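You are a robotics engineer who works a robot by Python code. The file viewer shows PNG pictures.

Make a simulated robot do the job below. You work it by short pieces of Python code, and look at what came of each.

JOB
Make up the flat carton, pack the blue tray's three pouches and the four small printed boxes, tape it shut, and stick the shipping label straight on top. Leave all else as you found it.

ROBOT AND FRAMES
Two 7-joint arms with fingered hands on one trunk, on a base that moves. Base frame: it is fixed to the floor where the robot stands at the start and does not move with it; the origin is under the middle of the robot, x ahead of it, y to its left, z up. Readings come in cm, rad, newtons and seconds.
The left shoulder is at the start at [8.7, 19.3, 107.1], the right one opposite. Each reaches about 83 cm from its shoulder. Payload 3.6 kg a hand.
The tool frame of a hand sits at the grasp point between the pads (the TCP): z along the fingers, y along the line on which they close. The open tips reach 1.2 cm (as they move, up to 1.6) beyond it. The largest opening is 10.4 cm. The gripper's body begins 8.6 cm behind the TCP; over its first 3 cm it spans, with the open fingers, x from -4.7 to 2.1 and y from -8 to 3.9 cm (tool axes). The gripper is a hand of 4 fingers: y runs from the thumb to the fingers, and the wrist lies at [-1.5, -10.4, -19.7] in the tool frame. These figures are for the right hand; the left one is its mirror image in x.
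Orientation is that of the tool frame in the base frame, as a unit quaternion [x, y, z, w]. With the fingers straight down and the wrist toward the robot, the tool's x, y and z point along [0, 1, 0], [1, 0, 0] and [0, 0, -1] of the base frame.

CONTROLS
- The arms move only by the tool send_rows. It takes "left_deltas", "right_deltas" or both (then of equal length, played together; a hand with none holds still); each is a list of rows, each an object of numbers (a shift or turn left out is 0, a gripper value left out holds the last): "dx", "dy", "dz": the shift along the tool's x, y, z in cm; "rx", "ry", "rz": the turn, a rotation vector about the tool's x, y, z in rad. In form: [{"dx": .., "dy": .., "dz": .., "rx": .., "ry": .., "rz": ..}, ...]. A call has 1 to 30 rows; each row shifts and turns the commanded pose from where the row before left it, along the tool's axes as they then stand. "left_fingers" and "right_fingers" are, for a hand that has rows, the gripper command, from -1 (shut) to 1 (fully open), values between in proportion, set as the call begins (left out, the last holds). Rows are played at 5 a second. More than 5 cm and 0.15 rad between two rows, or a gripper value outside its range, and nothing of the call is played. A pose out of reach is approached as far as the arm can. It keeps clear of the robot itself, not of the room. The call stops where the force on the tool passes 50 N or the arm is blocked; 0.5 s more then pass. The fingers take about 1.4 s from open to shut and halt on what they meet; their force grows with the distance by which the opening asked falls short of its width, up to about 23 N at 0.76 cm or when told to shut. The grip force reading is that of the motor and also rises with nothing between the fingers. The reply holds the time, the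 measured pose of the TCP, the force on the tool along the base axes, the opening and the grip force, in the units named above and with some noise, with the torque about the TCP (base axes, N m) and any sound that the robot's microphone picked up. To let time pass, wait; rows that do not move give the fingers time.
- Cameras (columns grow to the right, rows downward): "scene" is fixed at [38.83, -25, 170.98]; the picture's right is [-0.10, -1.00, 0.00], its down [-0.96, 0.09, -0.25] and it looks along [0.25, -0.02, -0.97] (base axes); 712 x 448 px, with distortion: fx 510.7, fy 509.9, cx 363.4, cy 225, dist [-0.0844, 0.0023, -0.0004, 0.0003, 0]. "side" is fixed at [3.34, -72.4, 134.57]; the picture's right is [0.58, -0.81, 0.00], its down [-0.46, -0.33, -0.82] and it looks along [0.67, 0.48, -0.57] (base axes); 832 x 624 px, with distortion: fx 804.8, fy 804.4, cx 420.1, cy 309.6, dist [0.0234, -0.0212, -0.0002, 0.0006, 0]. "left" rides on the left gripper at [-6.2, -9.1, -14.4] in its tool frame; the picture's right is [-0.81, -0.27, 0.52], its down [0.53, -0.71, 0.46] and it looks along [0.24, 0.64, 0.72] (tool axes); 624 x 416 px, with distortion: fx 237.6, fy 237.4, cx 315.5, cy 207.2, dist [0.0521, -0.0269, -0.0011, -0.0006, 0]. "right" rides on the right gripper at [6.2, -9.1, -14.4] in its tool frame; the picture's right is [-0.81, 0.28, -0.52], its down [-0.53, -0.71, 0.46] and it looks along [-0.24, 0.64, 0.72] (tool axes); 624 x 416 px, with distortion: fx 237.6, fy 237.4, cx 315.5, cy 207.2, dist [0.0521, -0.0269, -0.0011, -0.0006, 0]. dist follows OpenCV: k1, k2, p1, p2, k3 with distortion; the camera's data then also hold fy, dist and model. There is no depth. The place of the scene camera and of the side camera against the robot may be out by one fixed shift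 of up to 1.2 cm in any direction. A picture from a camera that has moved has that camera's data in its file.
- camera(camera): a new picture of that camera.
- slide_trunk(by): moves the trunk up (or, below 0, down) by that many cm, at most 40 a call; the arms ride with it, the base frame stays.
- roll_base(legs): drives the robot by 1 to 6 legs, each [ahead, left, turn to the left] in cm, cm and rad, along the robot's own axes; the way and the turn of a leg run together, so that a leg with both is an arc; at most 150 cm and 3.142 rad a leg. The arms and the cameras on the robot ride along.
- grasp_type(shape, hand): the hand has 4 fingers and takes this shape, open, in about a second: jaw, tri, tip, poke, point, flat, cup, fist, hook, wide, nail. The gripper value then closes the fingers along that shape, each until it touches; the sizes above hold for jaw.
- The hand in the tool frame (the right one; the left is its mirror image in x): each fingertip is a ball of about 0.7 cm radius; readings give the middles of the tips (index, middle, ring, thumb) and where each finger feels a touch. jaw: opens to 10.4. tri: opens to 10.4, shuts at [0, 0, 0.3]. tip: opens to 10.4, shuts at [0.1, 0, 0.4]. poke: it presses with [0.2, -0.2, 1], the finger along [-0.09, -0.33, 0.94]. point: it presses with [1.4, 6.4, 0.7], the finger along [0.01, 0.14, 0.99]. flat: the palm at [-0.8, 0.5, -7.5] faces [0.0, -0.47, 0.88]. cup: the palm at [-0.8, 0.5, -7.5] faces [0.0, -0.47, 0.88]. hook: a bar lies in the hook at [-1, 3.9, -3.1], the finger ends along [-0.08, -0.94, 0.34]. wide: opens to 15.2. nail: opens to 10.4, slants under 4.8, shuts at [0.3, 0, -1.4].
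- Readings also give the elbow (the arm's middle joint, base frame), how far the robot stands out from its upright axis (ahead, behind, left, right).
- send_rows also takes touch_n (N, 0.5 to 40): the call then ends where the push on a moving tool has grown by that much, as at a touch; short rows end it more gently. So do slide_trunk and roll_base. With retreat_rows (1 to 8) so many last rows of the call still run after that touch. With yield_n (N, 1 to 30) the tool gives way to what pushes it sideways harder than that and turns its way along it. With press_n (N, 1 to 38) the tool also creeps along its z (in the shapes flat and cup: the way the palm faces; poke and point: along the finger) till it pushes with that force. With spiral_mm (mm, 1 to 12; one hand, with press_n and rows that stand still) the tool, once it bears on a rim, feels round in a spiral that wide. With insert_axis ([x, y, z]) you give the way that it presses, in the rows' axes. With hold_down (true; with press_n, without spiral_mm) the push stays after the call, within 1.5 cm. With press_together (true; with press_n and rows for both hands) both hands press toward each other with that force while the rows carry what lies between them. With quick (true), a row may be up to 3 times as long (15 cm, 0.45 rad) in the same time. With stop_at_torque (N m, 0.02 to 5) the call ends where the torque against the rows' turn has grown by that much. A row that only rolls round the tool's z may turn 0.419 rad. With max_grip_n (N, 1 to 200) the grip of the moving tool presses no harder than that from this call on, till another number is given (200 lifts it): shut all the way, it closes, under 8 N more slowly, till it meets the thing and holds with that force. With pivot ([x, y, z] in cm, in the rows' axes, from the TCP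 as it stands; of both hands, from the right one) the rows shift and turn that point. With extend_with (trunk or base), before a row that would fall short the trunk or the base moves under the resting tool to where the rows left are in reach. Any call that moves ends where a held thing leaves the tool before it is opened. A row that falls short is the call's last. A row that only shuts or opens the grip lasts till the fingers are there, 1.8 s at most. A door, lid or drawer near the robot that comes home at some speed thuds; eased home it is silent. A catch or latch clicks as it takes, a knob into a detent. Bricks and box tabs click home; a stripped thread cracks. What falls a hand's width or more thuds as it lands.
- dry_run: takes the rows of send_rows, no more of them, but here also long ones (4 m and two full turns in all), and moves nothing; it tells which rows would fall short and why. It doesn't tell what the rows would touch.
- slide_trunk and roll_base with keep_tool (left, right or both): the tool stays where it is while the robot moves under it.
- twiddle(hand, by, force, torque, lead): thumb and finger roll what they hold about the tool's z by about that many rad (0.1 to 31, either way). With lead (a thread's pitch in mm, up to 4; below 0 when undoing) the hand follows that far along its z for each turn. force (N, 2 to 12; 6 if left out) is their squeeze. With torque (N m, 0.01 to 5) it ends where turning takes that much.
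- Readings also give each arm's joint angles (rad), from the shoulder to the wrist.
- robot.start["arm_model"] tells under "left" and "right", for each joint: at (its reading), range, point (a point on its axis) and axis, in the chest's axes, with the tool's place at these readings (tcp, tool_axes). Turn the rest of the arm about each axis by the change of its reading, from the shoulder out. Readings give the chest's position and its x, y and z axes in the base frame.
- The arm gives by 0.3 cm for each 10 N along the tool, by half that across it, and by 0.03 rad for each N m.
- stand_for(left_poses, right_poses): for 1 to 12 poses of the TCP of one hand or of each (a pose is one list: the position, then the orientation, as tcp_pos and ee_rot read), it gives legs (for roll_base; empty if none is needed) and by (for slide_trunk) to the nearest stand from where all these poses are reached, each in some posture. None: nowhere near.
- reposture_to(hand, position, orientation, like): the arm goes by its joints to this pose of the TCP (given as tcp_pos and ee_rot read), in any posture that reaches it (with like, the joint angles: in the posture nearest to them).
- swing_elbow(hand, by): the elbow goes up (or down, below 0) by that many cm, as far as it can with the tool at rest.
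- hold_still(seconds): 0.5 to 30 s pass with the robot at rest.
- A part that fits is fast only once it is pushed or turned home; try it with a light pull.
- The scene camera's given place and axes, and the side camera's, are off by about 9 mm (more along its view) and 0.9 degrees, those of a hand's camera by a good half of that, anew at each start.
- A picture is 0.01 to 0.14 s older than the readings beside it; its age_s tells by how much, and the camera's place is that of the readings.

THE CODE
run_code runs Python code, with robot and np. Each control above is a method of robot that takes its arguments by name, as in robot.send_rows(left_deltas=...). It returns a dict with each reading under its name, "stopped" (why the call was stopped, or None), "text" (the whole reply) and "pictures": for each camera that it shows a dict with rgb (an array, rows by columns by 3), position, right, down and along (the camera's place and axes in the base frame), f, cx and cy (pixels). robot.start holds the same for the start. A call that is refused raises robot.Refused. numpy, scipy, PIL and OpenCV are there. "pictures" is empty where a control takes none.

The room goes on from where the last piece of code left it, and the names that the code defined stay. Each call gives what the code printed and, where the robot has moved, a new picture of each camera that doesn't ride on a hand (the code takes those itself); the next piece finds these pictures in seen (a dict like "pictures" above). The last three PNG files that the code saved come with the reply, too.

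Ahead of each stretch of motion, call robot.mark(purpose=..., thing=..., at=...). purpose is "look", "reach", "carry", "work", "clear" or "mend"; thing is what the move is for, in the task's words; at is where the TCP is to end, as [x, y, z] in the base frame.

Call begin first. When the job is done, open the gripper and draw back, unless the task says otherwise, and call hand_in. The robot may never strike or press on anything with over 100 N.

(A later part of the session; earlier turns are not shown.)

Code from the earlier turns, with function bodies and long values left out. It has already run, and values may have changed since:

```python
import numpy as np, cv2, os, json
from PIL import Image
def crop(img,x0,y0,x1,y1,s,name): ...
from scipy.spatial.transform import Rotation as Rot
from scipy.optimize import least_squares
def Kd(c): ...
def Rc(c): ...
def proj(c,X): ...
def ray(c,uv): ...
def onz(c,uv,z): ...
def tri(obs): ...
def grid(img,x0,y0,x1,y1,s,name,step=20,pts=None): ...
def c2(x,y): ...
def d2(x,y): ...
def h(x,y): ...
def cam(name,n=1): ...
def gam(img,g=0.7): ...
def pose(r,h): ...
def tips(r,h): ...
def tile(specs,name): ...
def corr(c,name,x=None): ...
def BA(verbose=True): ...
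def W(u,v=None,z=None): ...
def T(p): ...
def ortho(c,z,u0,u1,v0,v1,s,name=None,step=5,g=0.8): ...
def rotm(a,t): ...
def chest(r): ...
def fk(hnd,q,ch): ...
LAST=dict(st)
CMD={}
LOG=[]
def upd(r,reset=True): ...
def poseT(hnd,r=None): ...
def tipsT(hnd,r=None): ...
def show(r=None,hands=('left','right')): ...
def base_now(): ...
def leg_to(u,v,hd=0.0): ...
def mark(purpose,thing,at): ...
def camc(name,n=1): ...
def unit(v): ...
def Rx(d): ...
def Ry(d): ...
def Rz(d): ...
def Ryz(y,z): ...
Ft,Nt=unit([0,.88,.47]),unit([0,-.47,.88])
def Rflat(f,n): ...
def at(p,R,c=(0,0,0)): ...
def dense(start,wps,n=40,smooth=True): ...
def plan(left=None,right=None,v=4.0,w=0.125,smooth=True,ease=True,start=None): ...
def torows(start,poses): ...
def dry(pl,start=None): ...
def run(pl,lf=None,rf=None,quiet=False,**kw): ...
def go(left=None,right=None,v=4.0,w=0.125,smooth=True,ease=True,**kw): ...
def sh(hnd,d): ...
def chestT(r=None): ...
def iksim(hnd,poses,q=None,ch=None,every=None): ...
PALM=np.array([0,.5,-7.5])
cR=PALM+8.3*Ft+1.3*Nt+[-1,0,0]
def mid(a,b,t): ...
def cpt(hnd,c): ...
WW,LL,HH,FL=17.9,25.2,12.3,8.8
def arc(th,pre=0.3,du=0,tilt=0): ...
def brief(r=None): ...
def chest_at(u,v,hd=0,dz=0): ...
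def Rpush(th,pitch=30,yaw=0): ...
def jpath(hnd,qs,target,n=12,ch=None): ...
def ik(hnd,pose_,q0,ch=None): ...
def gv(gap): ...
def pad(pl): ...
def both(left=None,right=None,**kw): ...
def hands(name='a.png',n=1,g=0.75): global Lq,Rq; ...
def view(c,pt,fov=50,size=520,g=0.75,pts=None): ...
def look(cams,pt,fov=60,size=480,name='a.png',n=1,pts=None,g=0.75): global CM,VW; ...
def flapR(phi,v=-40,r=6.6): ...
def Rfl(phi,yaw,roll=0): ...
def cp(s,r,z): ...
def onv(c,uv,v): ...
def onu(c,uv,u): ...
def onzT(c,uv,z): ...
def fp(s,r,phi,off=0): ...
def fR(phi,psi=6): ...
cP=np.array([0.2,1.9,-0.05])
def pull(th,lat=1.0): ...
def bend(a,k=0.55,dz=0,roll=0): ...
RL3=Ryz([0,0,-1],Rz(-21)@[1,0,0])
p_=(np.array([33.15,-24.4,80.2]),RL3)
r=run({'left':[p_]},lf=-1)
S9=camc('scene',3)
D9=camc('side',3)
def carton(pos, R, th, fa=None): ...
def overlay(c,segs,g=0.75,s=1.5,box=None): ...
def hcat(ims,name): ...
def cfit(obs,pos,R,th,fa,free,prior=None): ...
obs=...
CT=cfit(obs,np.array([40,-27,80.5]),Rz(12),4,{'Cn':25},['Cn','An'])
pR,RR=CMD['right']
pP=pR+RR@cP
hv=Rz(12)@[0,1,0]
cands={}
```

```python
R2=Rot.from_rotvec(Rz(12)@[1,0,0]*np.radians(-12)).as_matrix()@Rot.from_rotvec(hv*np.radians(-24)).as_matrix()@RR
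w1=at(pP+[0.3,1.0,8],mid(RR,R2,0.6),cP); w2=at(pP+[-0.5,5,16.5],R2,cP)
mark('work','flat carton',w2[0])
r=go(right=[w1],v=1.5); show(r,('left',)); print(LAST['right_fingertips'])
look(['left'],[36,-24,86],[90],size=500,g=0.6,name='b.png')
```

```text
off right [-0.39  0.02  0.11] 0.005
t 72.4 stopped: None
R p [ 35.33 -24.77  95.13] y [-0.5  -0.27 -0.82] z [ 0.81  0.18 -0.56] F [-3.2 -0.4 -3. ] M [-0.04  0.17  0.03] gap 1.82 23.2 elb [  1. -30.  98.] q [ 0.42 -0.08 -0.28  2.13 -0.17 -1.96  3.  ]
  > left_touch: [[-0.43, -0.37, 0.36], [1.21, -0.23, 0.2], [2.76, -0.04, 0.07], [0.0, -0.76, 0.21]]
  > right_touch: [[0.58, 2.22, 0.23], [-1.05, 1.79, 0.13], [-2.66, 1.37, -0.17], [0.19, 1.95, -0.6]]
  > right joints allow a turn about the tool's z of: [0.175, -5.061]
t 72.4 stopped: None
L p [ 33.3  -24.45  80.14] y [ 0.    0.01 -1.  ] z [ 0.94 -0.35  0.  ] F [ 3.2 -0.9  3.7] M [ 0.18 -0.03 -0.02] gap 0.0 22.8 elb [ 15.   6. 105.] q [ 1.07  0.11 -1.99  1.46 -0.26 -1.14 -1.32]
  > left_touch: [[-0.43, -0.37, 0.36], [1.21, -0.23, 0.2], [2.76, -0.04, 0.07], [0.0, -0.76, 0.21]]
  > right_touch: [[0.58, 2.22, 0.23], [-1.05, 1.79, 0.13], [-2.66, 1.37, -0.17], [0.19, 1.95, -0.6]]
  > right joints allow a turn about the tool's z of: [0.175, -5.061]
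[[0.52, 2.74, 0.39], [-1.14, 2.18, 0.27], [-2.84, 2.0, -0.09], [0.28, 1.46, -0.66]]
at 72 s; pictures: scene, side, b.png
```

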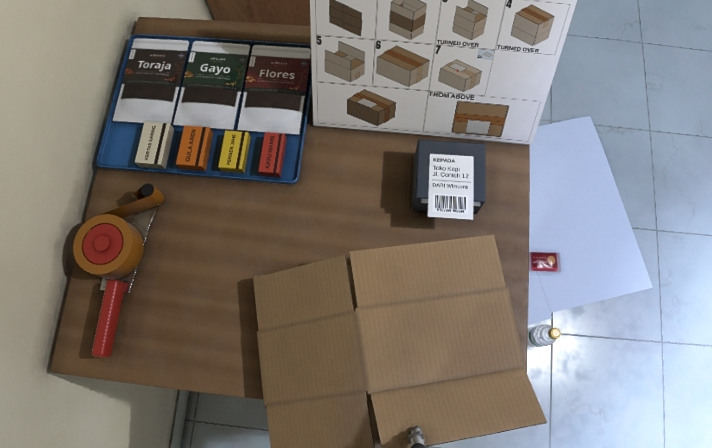

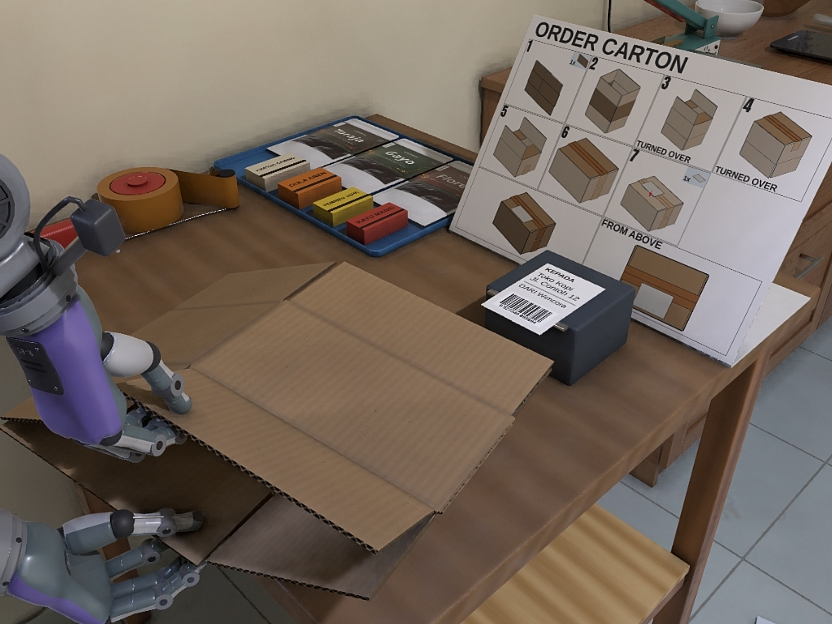

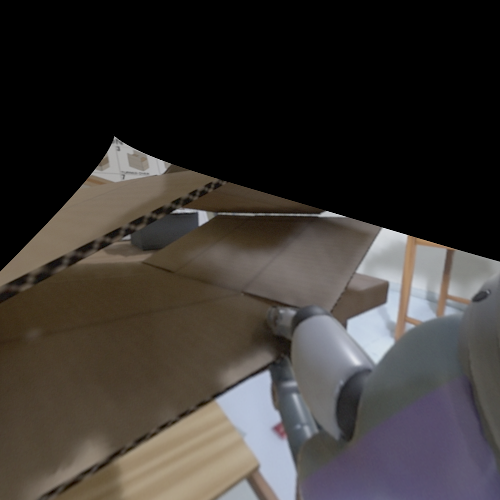

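```python
w2=at(pP+[-1.4,5,16.3],R2,cP)
r=go(right=[w2],v=1.8); show(r,('left',)); print(LAST['right_fingertips'])
S9=camc('scene',2);D9=camc('side',2);L9=camc('left',2)
CT=(CT[0],CT[1],55,{'Cn':35,'An':10})
_,sg=carton(*CT); hcat([overlay(S9,sg,s=2,box=(220,200,560,448)),overlay(D9,sg,s=1.1,box=(0,130,620,624))],'a.png')
```

```text
off right [-0.17 -0.04 -0.32] 0.015
t 74.3 stopped: None
R p [ 33.56 -20.74 103.11] y [-0.35 -0.32 -0.88] z [ 0.89  0.18 -0.42] F [-0.3  1.  -4.4] M [0.06 0.14 0.06] gap 1.59 22.9 elb [  1. -25.  98.] q [ 0.42 -0.22 -0.43  2.31 -0.43 -2.02  2.92]
  > left_touch: [[-0.41, -0.44, 0.3], [1.24, -0.2, 0.26], [2.92, 0.16, 0.15], [0.06, -0.8, 0.3]]
  > right_touch: [[0.6, 2.42, 0.39], [-0.89, 1.56, 0.3], -, [0.33, 1.79, -0.51]]
  > right hand out of reach, approached as far as the arm can: row 7 (row 7: the arm would meet the robot's body; short by 0.3 cm and 0.0 rad)
  > right joints allow a turn about the tool's z of: [0.0, -6.283]
t 74.3 stopped: None
L p [ 33.18 -24.51  80.11] y [ 0.    0.01 -1.  ] z [ 0.93 -0.36  0.  ] F [-1.2 -1.3  5.4] M [ 0.25 -0.13 -0.03] gap 0.0 22.9 elb [ 15.   6. 105.] q [ 1.07  0.11 -1.99  1.46 -0.26 -1.14 -1.32]
  > left_touch: [[-0.41, -0.44, 0.3], [1.24, -0.2, 0.26], [2.92, 0.16, 0.15], [0.06, -0.8, 0.3]]
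  > right_touch: [[0.6, 2.42, 0.39], [-0.89, 1.56, 0.3], -, [0.33, 1.79, -0.51]]
  > right hand out of reach, approached as far as the arm can: row 7 (row 7: the arm would meet the robot's body; short by 0.3 cm and 0.0 rad)
  > right joints allow a turn about the tool's z of: [0.0, -6.283]
[[0.52, 2.74, 0.39], [-1.08, 2.12, 0.36], [-2.74, 1.87, 0.03], [0.46, 1.29, -0.51]]
at 74 s; pictures: scene, side, a.png
```

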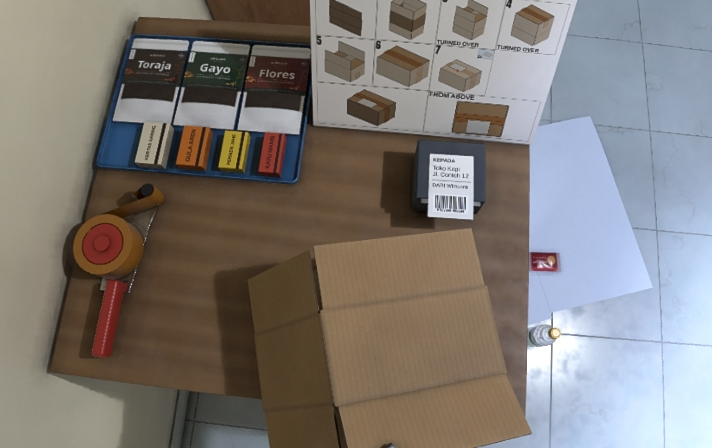

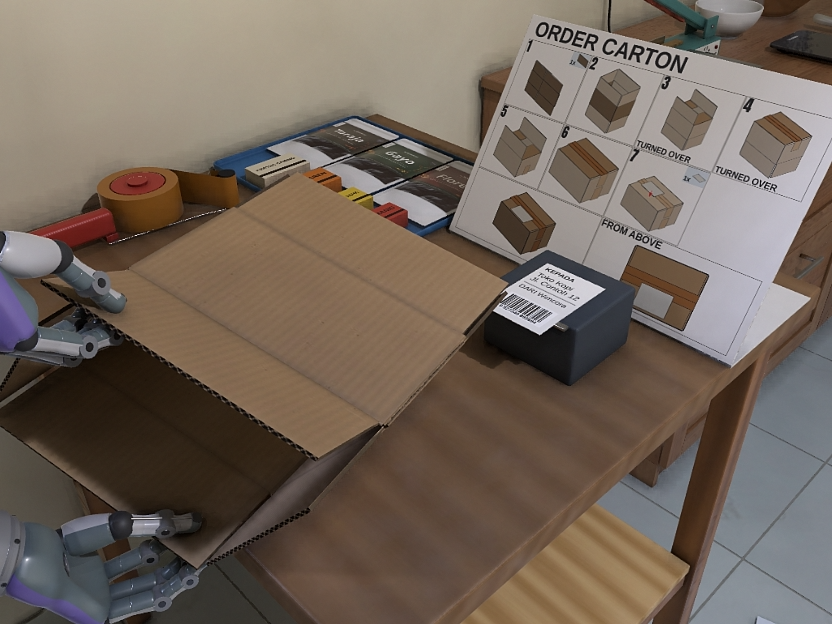

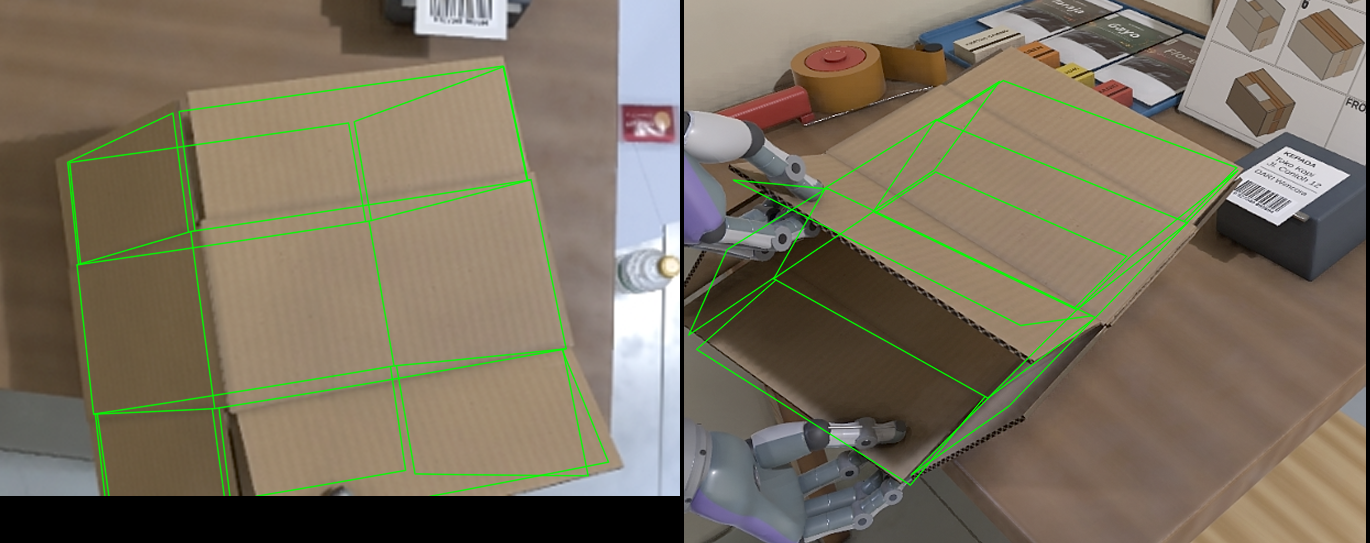

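```python
mark('clear','flat carton',CMD['right'][0]+[-8,-6,-3])
w3=at(pP+[-1.3,3.6,10.5],mid(R2,RR,0.15),cP)
r=go(right=[w3],v=1.8); show(r,('left',))
p_,R_r=CMD['right']
r=run({'right':[CMD['right']]},rf=gv(4.5),quiet=True); brief()
zt=R_r[:,2]
r=go(right=[(p_-6*zt+[0,-1.5,0.5],Rx(-8)@R_r),(p_-8*zt+[0,-14,3],Rx(-35)@R_r)],v=4)
S9=camc('scene',2);D9=camc('side',2);L9=camc('left',2)
CT=(CT[0],CT[1],35,{'Cn':30,'An':5})
_,sg=carton(*CT); hcat([overlay(S9,sg,s=2,box=(220,200,560,448)),overlay(D9,sg,s=1.1,box=(0,130,620,624))],'a.png')
```

```text
off right [-0.16  0.28  1.3 ] 0.014
t 75.6 stopped: None
R p [ 33.78 -21.85  98.9 ] y [-0.39 -0.31 -0.87] z [ 0.87  0.18 -0.46] F [ 1.4  0.6 -2.8] M [-0.03  0.11  0.03] gap 1.67 23.5 elb [ -0. -28.  97.] q [ 0.37 -0.14 -0.4   2.25 -0.33 -1.94  3.  ]
  > left_touch: [[-0.41, -0.38, 0.33], [1.09, -0.27, 0.27], [2.7, 0.06, 0.13], [0.01, -0.71, 0.2]]
  > right_touch: [[0.74, 2.22, 0.41], [-0.86, 1.78, 0.26], -, [0.28, 1.77, -0.51]]
  > right hand out of reach, approached as far as the arm can: row 4 (row 4: the arm would meet the robot's body; short by 1.1 cm and 0.017 rad)
  > right joints allow a turn about the tool's z of: [0.0, -6.283]
t 75.6 stopped: None
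L p [ 33.19 -24.45  79.94] y [ 0.    0.01 -1.  ] z [ 0.94 -0.35 -0.  ] F [-0.3  0.1  1.6] M [ 0.13 -0.05 -0.02] gap 0.0 23.1 elb [ 16.   6. 105.] q [ 1.06  0.11 -1.99  1.46 -0.27 -1.14 -1.32]
  > left_touch: [[-0.41, -0.38, 0.33], [1.09, -0.27, 0.27], [2.7, 0.06, 0.13], [0.01, -0.71, 0.2]]
  > right_touch: [[0.74, 2.22, 0.41], [-0.86, 1.78, 0.26], -, [0.28, 1.77, -0.51]]
  > right hand out of reach, approached as far as the arm can: row 4 (row 4: the arm would meet the robot's body; short by 1.1 cm and 0.017 rad)
  > right joints allow a turn about the tool's z of: [0.0, -6.283]
  off right [-0.29  0.29  1.31] 0.015
t 80.1 FL [0.1 0.  1.5] FR [-0.8  1.  -2.1] L [[-0.72, -0.27, 0.49], [1.09, -0.32, 0.19], [2.71, -0.2, 0.02], [-0.1, -0.48, 0.34]] R [[0.8, 2.77, 0.41], None, None, None] None []
  off right [ 6.66 15.69 -5.4 ] 0.611
t 80.5 stopped: None
R p [ 33.66 -21.84  98.91] y [-0.39 -0.3  -0.87] z [ 0.87  0.18 -0.45] F [-0.6  0.8 -2.3] M [ 0.04  0.01 -0.02] gap 4.75 0.1 elb [ -0. -28.  97.] q [ 0.36 -0.14 -0.4   2.26 -0.33 -1.94  3.  ]
  > left_touch: [[-0.77, -0.25, 0.3], [1.08, -0.25, 0.21], [2.66, -0.28, 0.03], [-0.16, -0.55, 0.35]]
  > right_touch: [[0.77, 2.79, 0.42], [-0.9, 2.34, 0.43], -, -]
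  > right hand out of reach, approached as far as the arm can: row 1 (row 1: the arm would meet the robot's body; short by 1.9 cm and 0.035 rad)
  > right joints allow a turn about the tool's z of: [0.0, -6.283]
at 81 s; pictures: scene, side, a.png
```

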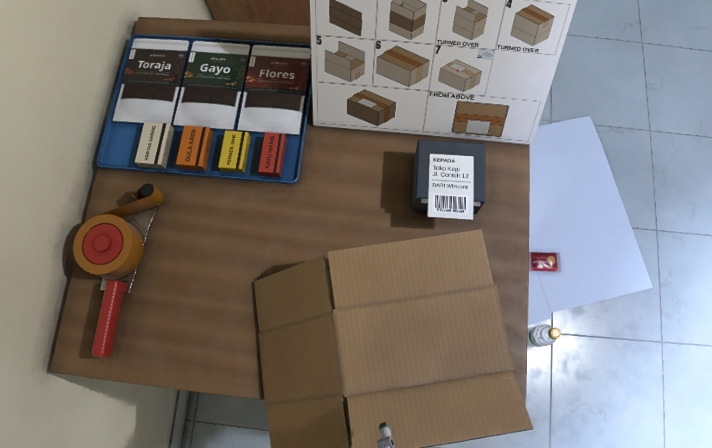

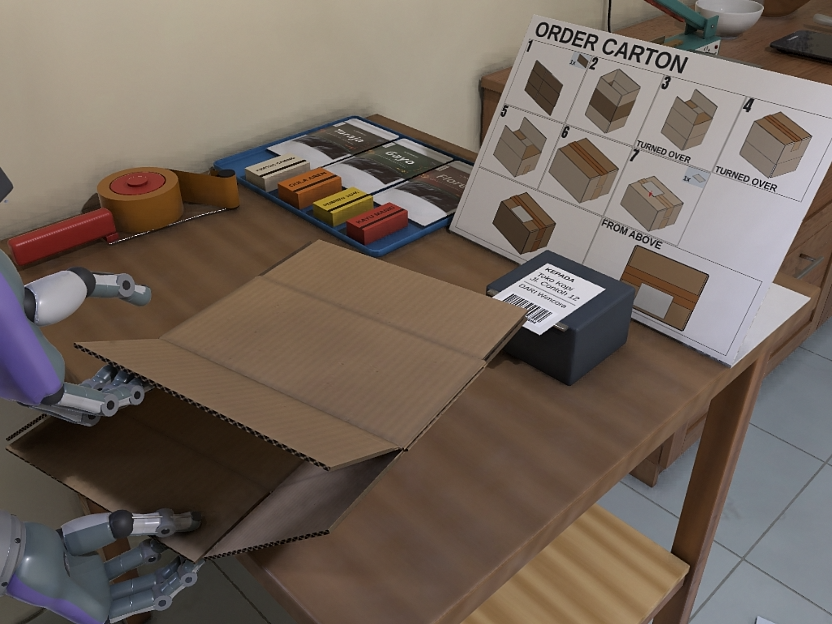

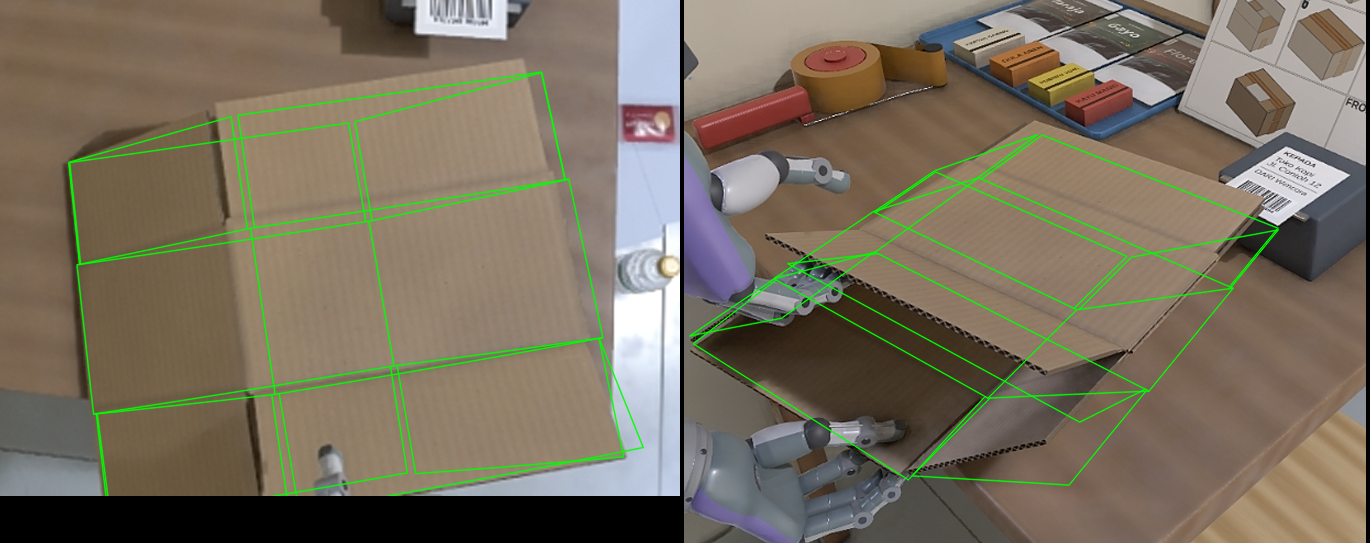

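```python
def run(pl,lf=None,rf=None,quiet=False,**kw):
    N=len(next(iter(pl.values()))); nch=int(np.ceil(N/30)); b=np.round(np.linspace(0,N,nch+1)).astype(int)
    for i,j in zip(b[:-1],b[1:]):
        a={k+'_deltas':torows(CMD[k],ps[i:j]) for k,ps in pl.items()}
        if lf is not None: a['left_fingers']=float(lf)
        if rf is not None: a['right_fingers']=float(rf)
        r=robot.send_rows(**a,**kw); upd(r,reset=False); r['short']='out of reach' in r['text']; r['bad']=bool(r['stopped']) or r['short']
        for k in pl:
            tgt=pl[k][j-1]; me=poseT(k); e=np.linalg.norm(me[0]-tgt[0]); ea=Rot.from_matrix(me[1].T@tgt[1]).magnitude()
            if r['bad'] or 'press_n' in kw or 'yield_n' in kw: CMD[k]=me
            else:
                CMD[k]=tgt
                if e>0.5 or ea>0.04: print('  off',k,(me[0]-tgt[0]),round(ea,3))
                if e>1.8 or ea>0.12: CMD[k]=me
        if r['bad']: break
    if not quiet or r['bad']: show(r,tuple(pl))
    return r
def ok(r):
    if r['bad']: raise RuntimeError('call ended short')
    return r
def show(r=None,hands=('left','right')):
    r=r or LAST
    print('t',r.get('clock'),('stopped: '+r['stopped'][:110]) if r.get('stopped') else '')
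    for hnd in hands:
        p,R=poseT(hnd,r); tc=r.get(hnd+'_touch')
        print(hnd[0].upper(),'p',p,'y',R[:,1],'z',R[:,2],'F',T(r.get(hnd+'_mean force',r[hnd+'_force'])).round(1),'M',T(r[hnd+'_moment']),'gap',r[hnd+'_finger_gap'],r[hnd+'_grasp_force'],'elb',T(r[hnd+'_elbow']).round(0),'q',np.array(r[hnd+'_joint angles']),'touch',tc if tc else '')
    known=('clock','left_','right_','trunk travel','robot x','stands out','chest','left joints allow','right joints allow','stopped')
    for l in r.get('text','').split('\n'):
        if l.strip() and not l.startswith(known): print('  >',l)
def upd(r,reset=True):
    for k in list(LAST):
        if k.endswith('_touch') or k.endswith('mean force'): del LAST[k]
    LAST.update({k:v for k,v in r.items() if k not in('pictures',)}); LOG.append({k:v for k,v in r.items() if k not in('pictures',)})
    if reset:
        for hnd in('left','right'): CMD[hnd]=poseT(hnd)
    return r
CMD['right']=poseT('right'); p_,R_r=CMD['right']; cT=np.array([-0.3,3.2,0.4]); t0=p_+R_r@cT
RQ=Rz(12)@Ry(-35)@Rflat([0,0,-1],[0,1,0]); print(RQ@Ft,RQ@Nt)
wps=[at(t0+[-0.3,-4,-1.5],mid(R_r,RQ,0.15),cT),at(t0+[-4,-10,-3],mid(R_r,RQ,0.4),cT),at(t0+[-4,-20,-1],mid(R_r,RQ,0.75),cT),at([44,-47,90],RQ,cR)]
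pl=plan(right=wps); dry(pl)
print([(p+R@cT).round(0).tolist() for p,R in pl['right']]); print([(p+R@[0,-3.2,.3]).round(0).tolist() for p,R in pl['right']])
obs=[(S9,'c2n',(345,397)),(D9,'c2n',(158,338)),(S9,'c2f',(334,310)),(S9,'c3n',(514,372)),(D9,'c3n',(404,450)),(S9,'c3f',(497,286)),(D9,'c3f',(486,363)),
(S9,'c1n',(264,406)),(S9,'c1f',(257,332)),(S9,'Cn1',(532,429)),(D9,'Cn1',(332,469)),(D9,'Cn0',(75,344)),(S9,'Cf1',(482,230)),(D9,'Cf1',(526,309)),(S9,'Cf0',(328,251)),(D9,'Cf0',(319,239)),(D9,'An0',(200,560)),(D9,'Dn0',(330,531))]
CT=cfit(obs,CT[0],CT[1],42,{'Cn':30},['Cn','An']); pts,_=carton(*CT); print({k:pts[k] for k in('Cn0','Cn1','Dn0','c3n','c3f','Cf1')})
```

```text
[ 0.56  0.12 -0.82] [-0.21  0.98  0.  ]
every row is in reach
[[33.0, -23.0, 96.0], [33.0, -25.0, 95.0], [32.0, -27.0, 94.0], [31.0, -29.0, 93.0], [29.0, -31.0, 93.0], [29.0, -33.0, 93.0], [29.0, -35.0, 93.0], [28.0, -38.0, 94.0], [29.0, -41.0, 94.0], [29.0, -42.0, 95.0], [30.0, -43.0, 95.0], [33.0, -43.0, 94.0], [37.0, -43.0, 93.0], [41.0, -43.0, 93.0], [42.0, -43.0, 92.0]]
[[35.0, -21.0, 101.0], [34.0, -23.0, 100.0], [34.0, -25.0, 100.0], [32.0, -26.0, 99.0], [30.0, -28.0, 99.0], [29.0, -30.0, 99.0], [28.0, -32.0, 99.0], [27.0, -35.0, 99.0], [27.0, -38.0, 100.0], [27.0, -39.0, 100.0], [27.0, -40.0, 100.0], [30.0, -40.0, 99.0], [34.0, -40.0, 98.0], [37.0, -41.0, 97.0], [39.0, -41.0, 97.0]]
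pos [ 40.63 -26.11  81.36] ypr [12.18  0.54  0.54] theta 39.2 {'Cn': 29.5, 'An': 8.9} res [0.4 0.9 2.5 2.5 0.6 1.6 2.3 0.9 1.  2.2 1.4 0.6 2.7 1.9 4.4 4.9 0.2 2.8]
{'Cn0': array([ 31.  , -17.06,  97.18]), 'Cn1': array([ 36.18, -41.1 ,  96.95]), 'Dn0': array([ 35.03, -41.38,  92.44]), 'c3n': array([ 43.69, -39.75,  92.54]), 'c3f': array([ 55.71, -37.15,  92.42]), 'Cf1': array([ 64.25, -35.  ,  92.34])}
at 81 s; pictures: scene, side
```

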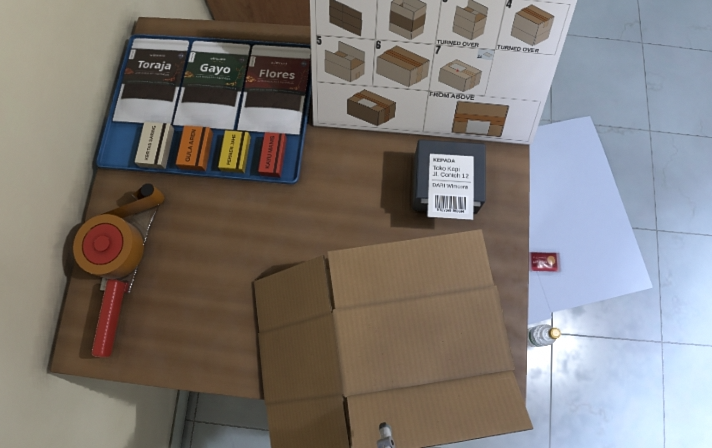

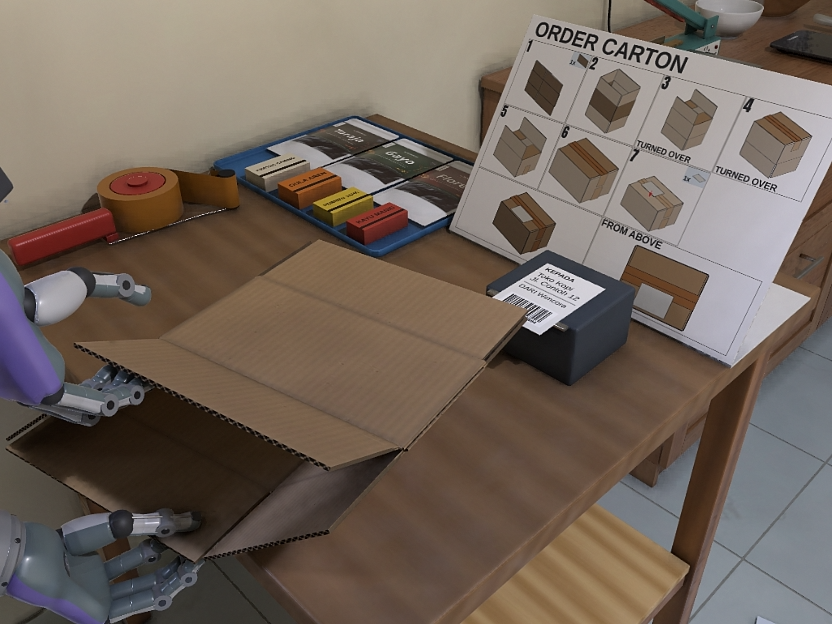

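```python
wps=[at(t0+[-0.3,-4,-2.2],mid(R_r,RQ,0.15),cT),at(t0+[-4,-10,-4.5],mid(R_r,RQ,0.4),cT),at(t0+[-4,-20,-3],mid(R_r,RQ,0.75),cT),at([38,-52,90],RQ,cR)]
mark('reach','flat carton',wps[-1][0])
r=ok(go(right=wps)); r=upd(robot.grasp_type(shape='flat',hand='right'),reset=False); show(r)
S9=camc('scene',2);D9=camc('side',2)
CT=(CT[0],CT[1],24,CT[3])
_,sg=carton(*CT); hcat([overlay(S9,sg,s=2,box=(220,200,600,448)),overlay(D9,sg,s=1.1,box=(0,200,620,624))],'a.png')
```

```text
t 83.8 
R p [ 34.67 -47.03  94.94] y [ 0.59 -0.35 -0.73] z [ 0.08  0.92 -0.38] F [-0.2  0.8  0.2] M [ 0.   -0.03  0.  ] gap 4.52 0.1 elb [ -3. -59. 109.] q [ 0.26  0.92  0.07  1.58  1.53 -1.21  1.09] touch 
t 84.7 
L p [ 33.28 -24.37  79.94] y [-0.    0.01 -1.  ] z [ 0.94 -0.35 -0.  ] F [ 0.2  0.  -0.3] M [ 0.02 -0.05  0.01] gap 0.0 22.6 elb [ 16.   6. 105.] q [ 1.06  0.11 -1.99  1.45 -0.27 -1.13 -1.32] touch [[-0.51, -0.24, 0.27], [1.03, -0.22, 0.23], [2.68, -0.2, 0.01], [0.08, -0.61, 0.18]]
R p [ 34.68 -47.02  94.95] y [ 0.59 -0.36 -0.72] z [ 0.08  0.92 -0.38] F [-0.5 -0.2 -0.3] M [-0.01 -0.    0.02] gap 9.58 0.0 elb [ -3. -59. 109.] q [ 0.26  0.92  0.08  1.58  1.53 -1.21  1.1 ] touch
at 85 s; pictures: scene, side, a.png
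```

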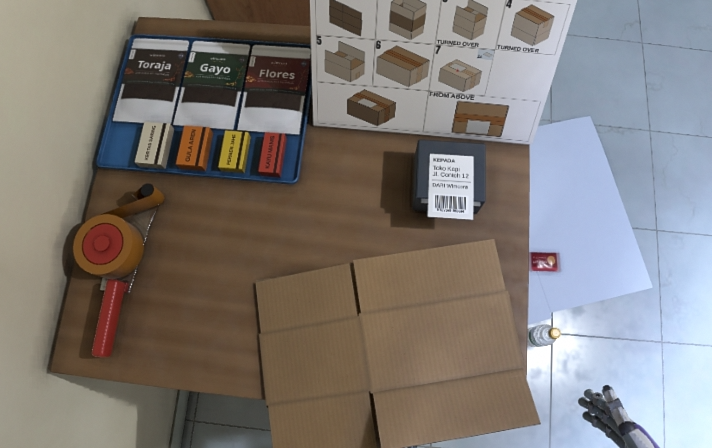

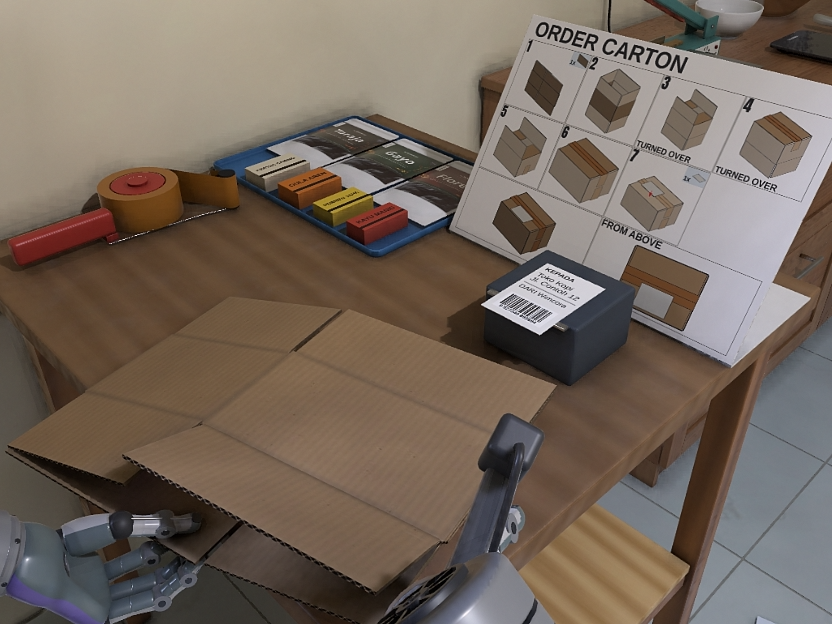

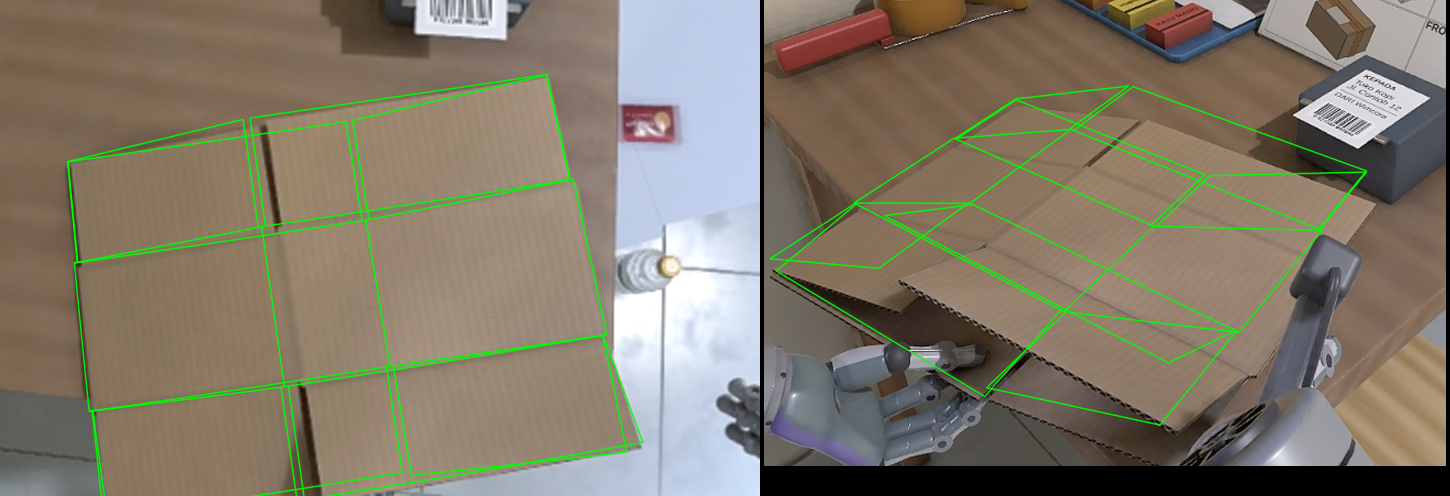

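```python
obs=[(S9,'c2n',(371,393)),(D9,'c2n',(200,425)),(S9,'c2f',(359,315)),(D9,'c2f',(293,351)),(S9,'c3n',(524,368)),(D9,'c3n',(446,542)),(S9,'c3f',(509,290)),
(S9,'c1n',(266,406)),(D9,'c1n',(85,391)),(S9,'c1f',(259,334)),(S9,'Cn1',(540,424)),(D9,'Cn1',(378,591)),(D9,'Cn0',(123,454)),(S9,'Cf1',(494,240)),(D9,'Cf1',(556,384)),(S9,'Cf0',(353,262)),(D9,'Cf0',(345,309)),(D9,'An0',(196,563)),(D9,'An1',(6,451))]
CT=cfit(obs,CT[0],CT[1],14,{'Cn':25},['Cn','An']); pts,_=carton(*CT); print({k:pts[k] for k in('Cn1','Dn0','c3n','c3f','Cf1')})
yaw=Rot.from_matrix(CT[1]).as_euler('ZYX',degrees=True)[0]; RY=Rz(yaw); th0=CT[2]
cR2=PALM+7.9*Ft+1.3*Nt+[-1,0,0]
C3=pts['c3n']+RY@[3.0,0,-0.2]
def RQt(tilt,pitch=33): return RY@Rx(-tilt)@Ry(-pitch)@Rflat([0,0,-1],[0,1,0])
def arc2(th,tilt,pre=0.0,pitch=33):
    t=np.radians(th);t0=np.radians(th0); d=unit([0,LL+WW*np.cos(t),-WW*np.sin(t)])
    return at(C3+RY@(np.array([0,WW*(np.cos(t0)-np.cos(t)),WW*(np.sin(t)-np.sin(t0))])+pre*d),RQt(tilt,pitch),cR2)
wp0=at(C3+RY@[0,-1.5,0],RQt(0),cR2)
pl=plan(right=[at(C3+RY@[-2,-5,2],RQt(0),cR2),wp0])
pl2=plan(right=[arc2(t,tl,0.4) for t,tl in((th0,0),(30,4),(45,9),(60,14),(75,18),(90,20),(105,22),(120,24),(135,26),(145,28))],start={'right':wp0})
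dry({'right':pl['right']+pl2['right']}); iksim('right',pl['right']+pl2['right'],every=5)
mark('reach','flat carton',wp0[0])
ok(run(pl,quiet=True)); r=go(right=[at(C3+RY@[0,1.2,0],RQt(0),cR2)],v=0.35,ease=False,touch_n=2.0); print(tipsT('right'),cpt('right',cR2),C3)
```

```text
pos [ 40.46 -26.42  81.17] ypr [12.32 -0.91 -0.47] theta 12.4 {'Cn': 22.9, 'An': 4.6} res [0.5 1.3 1.  3.5 1.  2.1 2.4 0.7 2.6 1.4 2.1 0.1 0.7 2.6 0.7 1.4 0.9 4.  4.1]
{'Cn1': array([ 36.08, -44.9 ,  88.44]), 'Dn0': array([ 35.47, -45.08,  84.94]), 'c3n': array([ 44.12, -43.49,  85.15]), 'c3f': array([ 56.14, -40.86,  85.34]), 'Cf1': array([ 64.67, -38.69,  85.48])}
every row is in reach
r 0 [ 0.36  0.9   0.    1.52  1.5  -1.21  1.09] err 0.0 elb [ -1. -58. 109.] wr [ 28. -61. 109.]
r 5 [ 0.68  0.66 -0.29  1.31  1.27 -1.15  1.17] err 0.0 elb [  7. -52. 106.] wr [ 36. -52. 104.]
r 10 [ 0.87  0.59 -0.58  1.96  0.76 -1.53  1.9 ] err 0.0 elb [ 11. -49. 107.] wr [ 31. -32. 119.]
r 15 [ 0.91  0.18 -0.99  1.8   0.29 -1.61  2.16] err 0.0 elb [ 14. -37. 104.] wr [ 27. -12. 113.]
r 16 [ 0.9   0.16 -1.02  1.76  0.26 -1.59  2.17] err 0.0 elb [ 14. -36. 104.] wr [ 27. -11. 111.]
t 88.2 
R p [ 44.02 -36.77  89.7 ] y [ 0.57 -0.37 -0.73] z [ 0.07  0.91 -0.4 ] F [ 0.5 -1.3 -0.5] M [-0.06 -0.07  0.02] gap 0.03 0.1 elb [  6. -51. 106.] q [ 0.66  0.65 -0.28  1.34  1.25 -1.15  1.19] touch [[1.37, 9.3, -2.29], None, None, None]
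[[ 50.43 -42.46  84.29]
 [ 48.98 -42.58  82.07]
 [ 46.82 -43.11  81.77]
 [ 50.27 -42.43  89.62]] [ 46.8  -41.67  84.95] [ 47.05 -42.85  84.95]
at 88 s; pictures: scene, side
```

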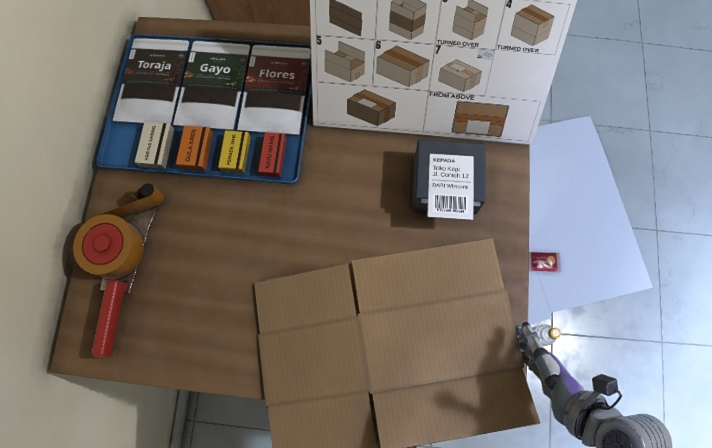

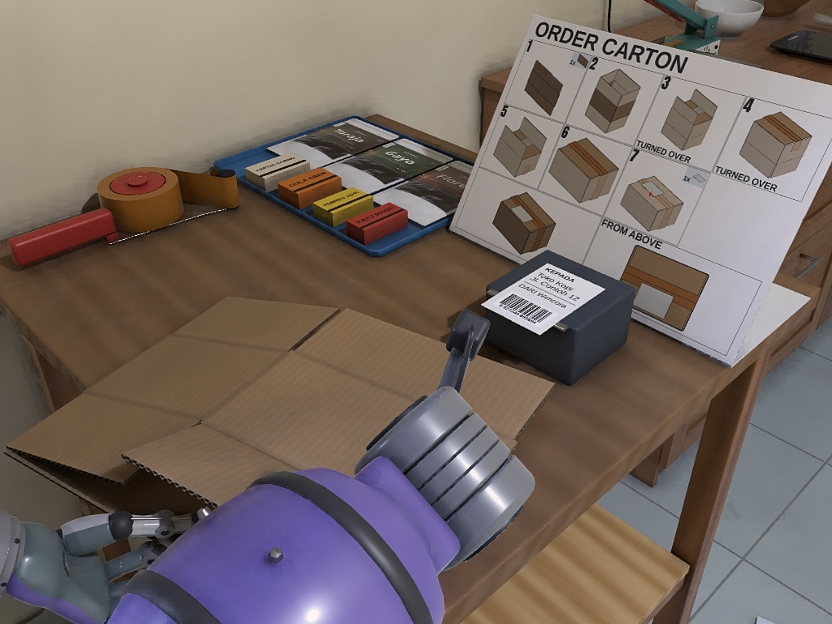

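```python
C3=cpt('right',cR2)+[0,0,-0.4]
def RQt(tilt,pitch=31): return RY@Rx(-tilt)@Rz(-3)@Ry(-pitch)@Rflat([0,0,-1],[0,1,0])
def arc2(th,tilt,pre=0.0):
    t=np.radians(th);t0=np.radians(th0); d=unit([0,LL+WW*np.cos(t),-WW*np.sin(t)])
    return at(C3+RY@(np.array([0,WW*(np.cos(t0)-np.cos(t)),WW*(np.sin(t)-np.sin(t0))])+pre*d),RQt(tilt),cR2)
mark('work','flat carton',arc2(140,27)[0])
r=ok(go(right=[arc2(th0+1,0,0.45),arc2(22,2,0.7),arc2(35,6,0.8),arc2(50,11,0.8)],v=1.6)); show(r,('left',))
look(['left','right'],[40,-26,86],[90,90],size=480,g=0.65)
```

```text
t 90.5 
R p [ 42.88 -29.25  97.73] y [ 0.55 -0.53 -0.64] z [ 0.12  0.82 -0.56] F [ 1.1 -1.8  0.3] M [-0.08 -0.05 -0.04] gap 9.59 0.1 elb [  8. -51. 107.] q [ 0.74  0.65 -0.4   1.8   0.9  -1.37  1.74] touch [[1.25, 8.53, -2.81], None, None, None]
t 90.5 
L p [ 33.26 -24.33  79.95] y [ 0.  0. -1.] z [ 0.94 -0.35 -0.  ] F [-0.5  2.7  0.3] M [0.02 0.   0.08] gap 0.0 23.6 elb [ 16.   6. 105.] q [ 1.06  0.12 -1.99  1.45 -0.27 -1.13 -1.31] touch [[-0.58, -0.15, 0.31], [0.96, -0.13, 0.25], [2.67, -0.24, -0.02], [0.01, -0.62, 0.32]]
at 91 s; pictures: scene, side, a.png
```

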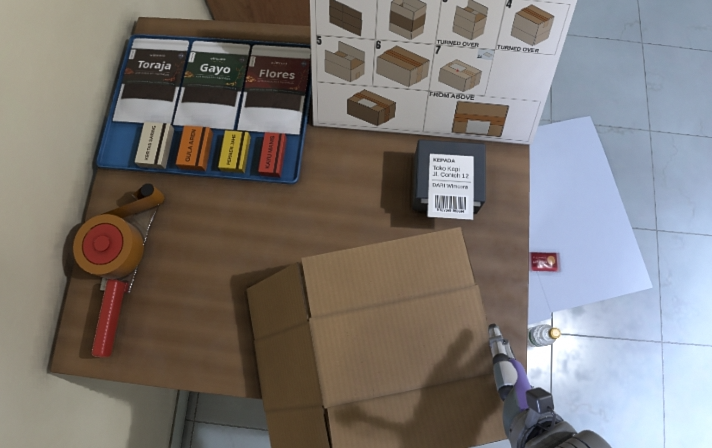

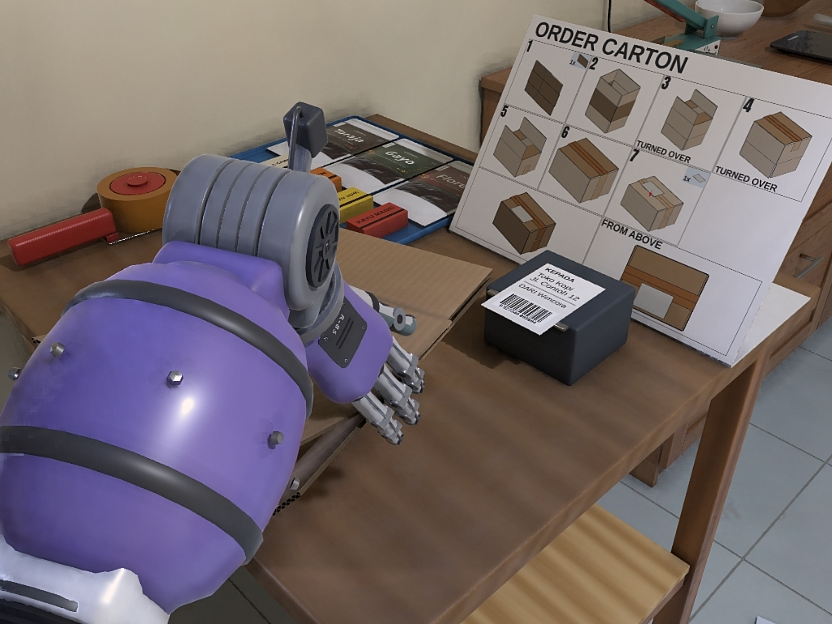

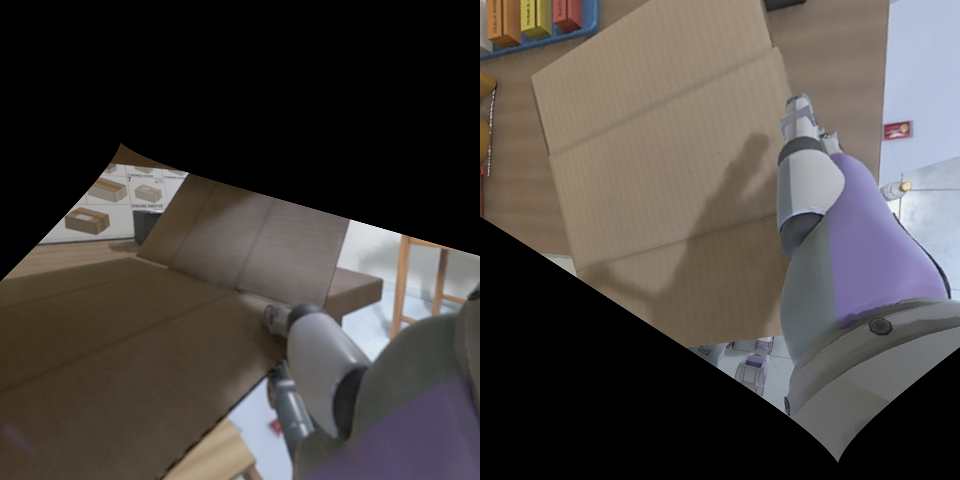

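```python
def RQt(tilt,pitch=31): return RY@Rx(-tilt)@Rz(-7)@Ry(-pitch)@Rflat([0,0,-1],[0,1,0])
r=ok(go(right=[arc2(65,16,0.9),arc2(80,19,0.9),arc2(95,21,0.8),arc2(110,23,0.7),arc2(125,25,0.6)],v=2.2)); show(r,('left',))
look(['left','right'],[38,-18,86],[100,90],size=480,g=0.65)
```

```text
t 93.4 
R p [38.43 -7.4  96.87] y [ 0.55 -0.7  -0.46] z [ 0.22  0.65 -0.73] F [ 1.  -1.4  0.6] M [-0.12 -0.02 -0.01] gap 0.0 0.0 elb [ 15. -37. 104.] q [ 0.95  0.21 -0.96  1.85  0.3  -1.68  2.28] touch [None, None, [-3.43, 9.53, -1.85], None]
t 93.4 
L p [ 33.26 -24.33  79.94] y [-0.  0. -1.] z [ 0.94 -0.35 -0.  ] F [-0.4  1.7  0.4] M [0.01 0.01 0.13] gap 0.0 23.1 elb [ 16.   6. 105.] q [ 1.06  0.12 -1.99  1.45 -0.27 -1.13 -1.31] touch [[-0.61, -0.16, 0.29], [0.98, -0.21, 0.27], [2.76, -0.28, 0.0], [-0.02, -0.57, 0.26]]
at 93 s; pictures: scene, side, a.png
```

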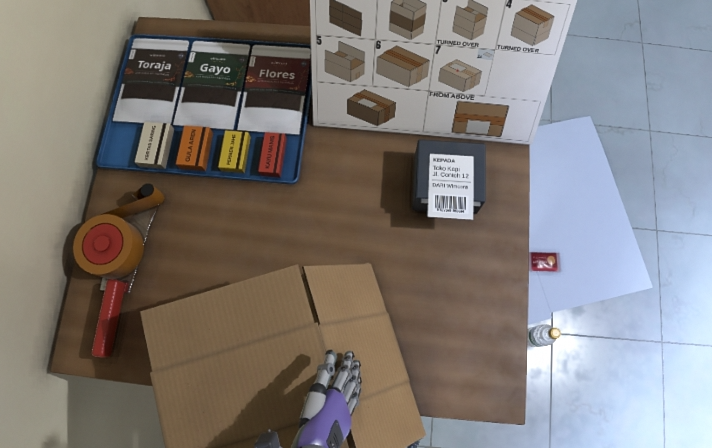

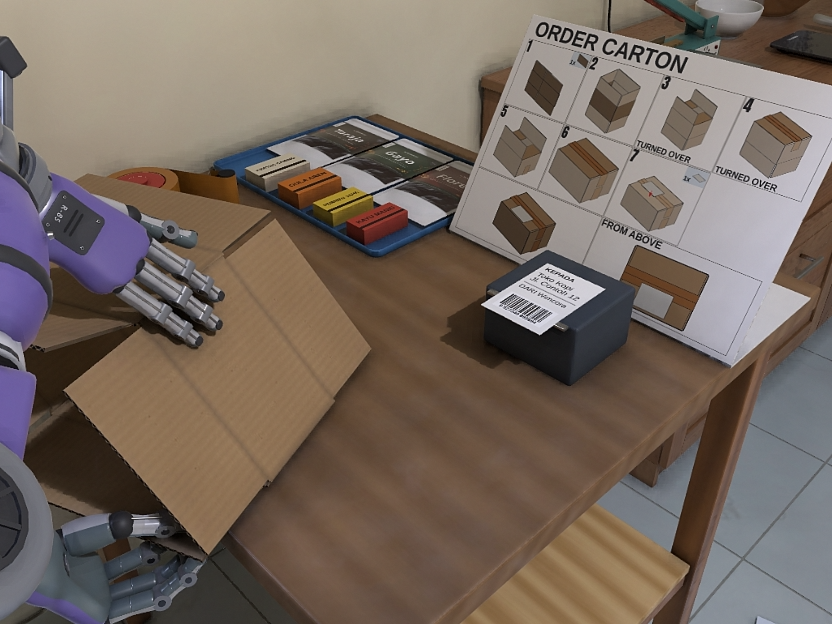

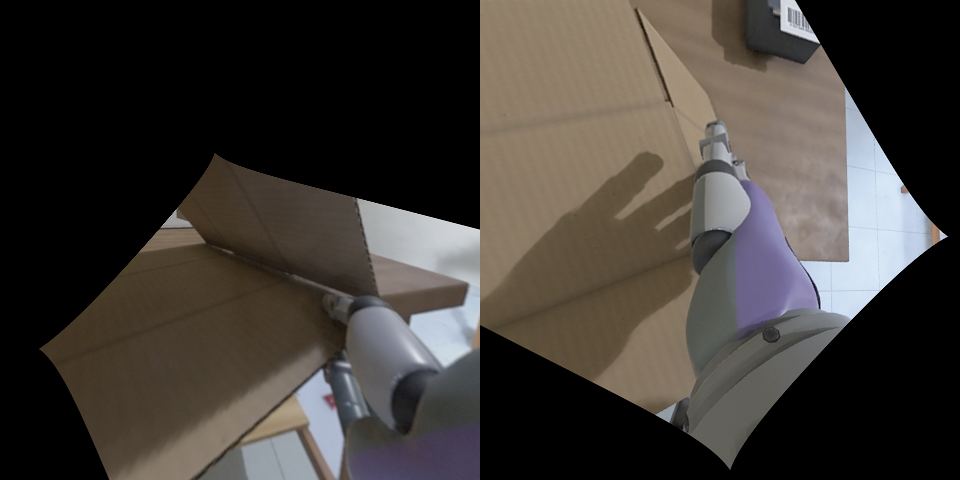

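```python
S9=camc('scene',2);D9=camc('side',2)
obs=[(S9,'c3f',(320,323)),(D9,'c3f',(224,254)),(S9,'Cf1',(299,265)),(D9,'Cf1',(270,211)),(S9,'Df0',(304,266)),(D9,'Df0',(276,219)),(S9,'Df1',(370,264)),(D9,'Df1',(371,348)),(D9,'c0f',(334,399)),(D9,'c0n',(269,484)),(S9,'c0n',(410,381)),
(S9,'Cf0',(140,311)),(S9,'c2f',(150,372)),(D9,'Dn0',(65,389)),(D9,'Dn1',(208,554)),(S9,'c0f',(389,315))]
CT=cfit(obs,CT[0],CT[1],125,{'Cn':23},[]); pts,_=carton(*CT)
mark('clear','flat carton',arc2(80,15,-3)[0])
r=ok(go(right=[arc2(110,23,0.4),arc2(95,20,0.0),arc2(80,15,-2.0)],v=2.5)); show(r,('left',))
S9=camc('scene',2);D9=camc('side',2)
CT=(CT[0],CT[1],90,CT[3])
_,sg=carton(*CT); hcat([overlay(S9,sg,s=2,box=(160,200,520,448)),overlay(D9,sg,s=1.1,box=(0,130,620,624))],'a.png')
```

```text
pos [ 40.81 -25.28  80.76] ypr [20.84  0.17  1.47] theta 128.6 {'Cn': 23.0} res [0.8 1.4 2.  4.2 0.3 0.8 0.9 0.3 0.4 2.2 0.7 3.  1.8 0.2 0.8 4. ]
t 95.5 
R p [ 41.96 -22.94 102.59] y [ 0.53 -0.6  -0.59] z [ 0.19  0.77 -0.61] F [ 0.5 -0.2  0. ] M [0.01 0.03 0.01] gap 0.0 0.0 elb [ 12. -49. 107.] q [ 0.89  0.59 -0.57  1.97  0.75 -1.54  2.05] touch 
t 95.5 
L p [ 33.27 -24.35  79.94] y [-0.  0. -1.] z [ 0.94 -0.35 -0.  ] F [-0.7  0.5  0.2] M [0.01 0.06 0.09] gap 0.0 22.9 elb [ 16.   6. 105.] q [ 1.06  0.12 -1.99  1.46 -0.27 -1.13 -1.32] touch [[-0.56, -0.24, 0.42], [1.03, -0.23, 0.28], [2.8, -0.33, 0.03], [-0.06, -0.6, 0.28]]
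at 96 s; pictures: scene, side, a.png
```

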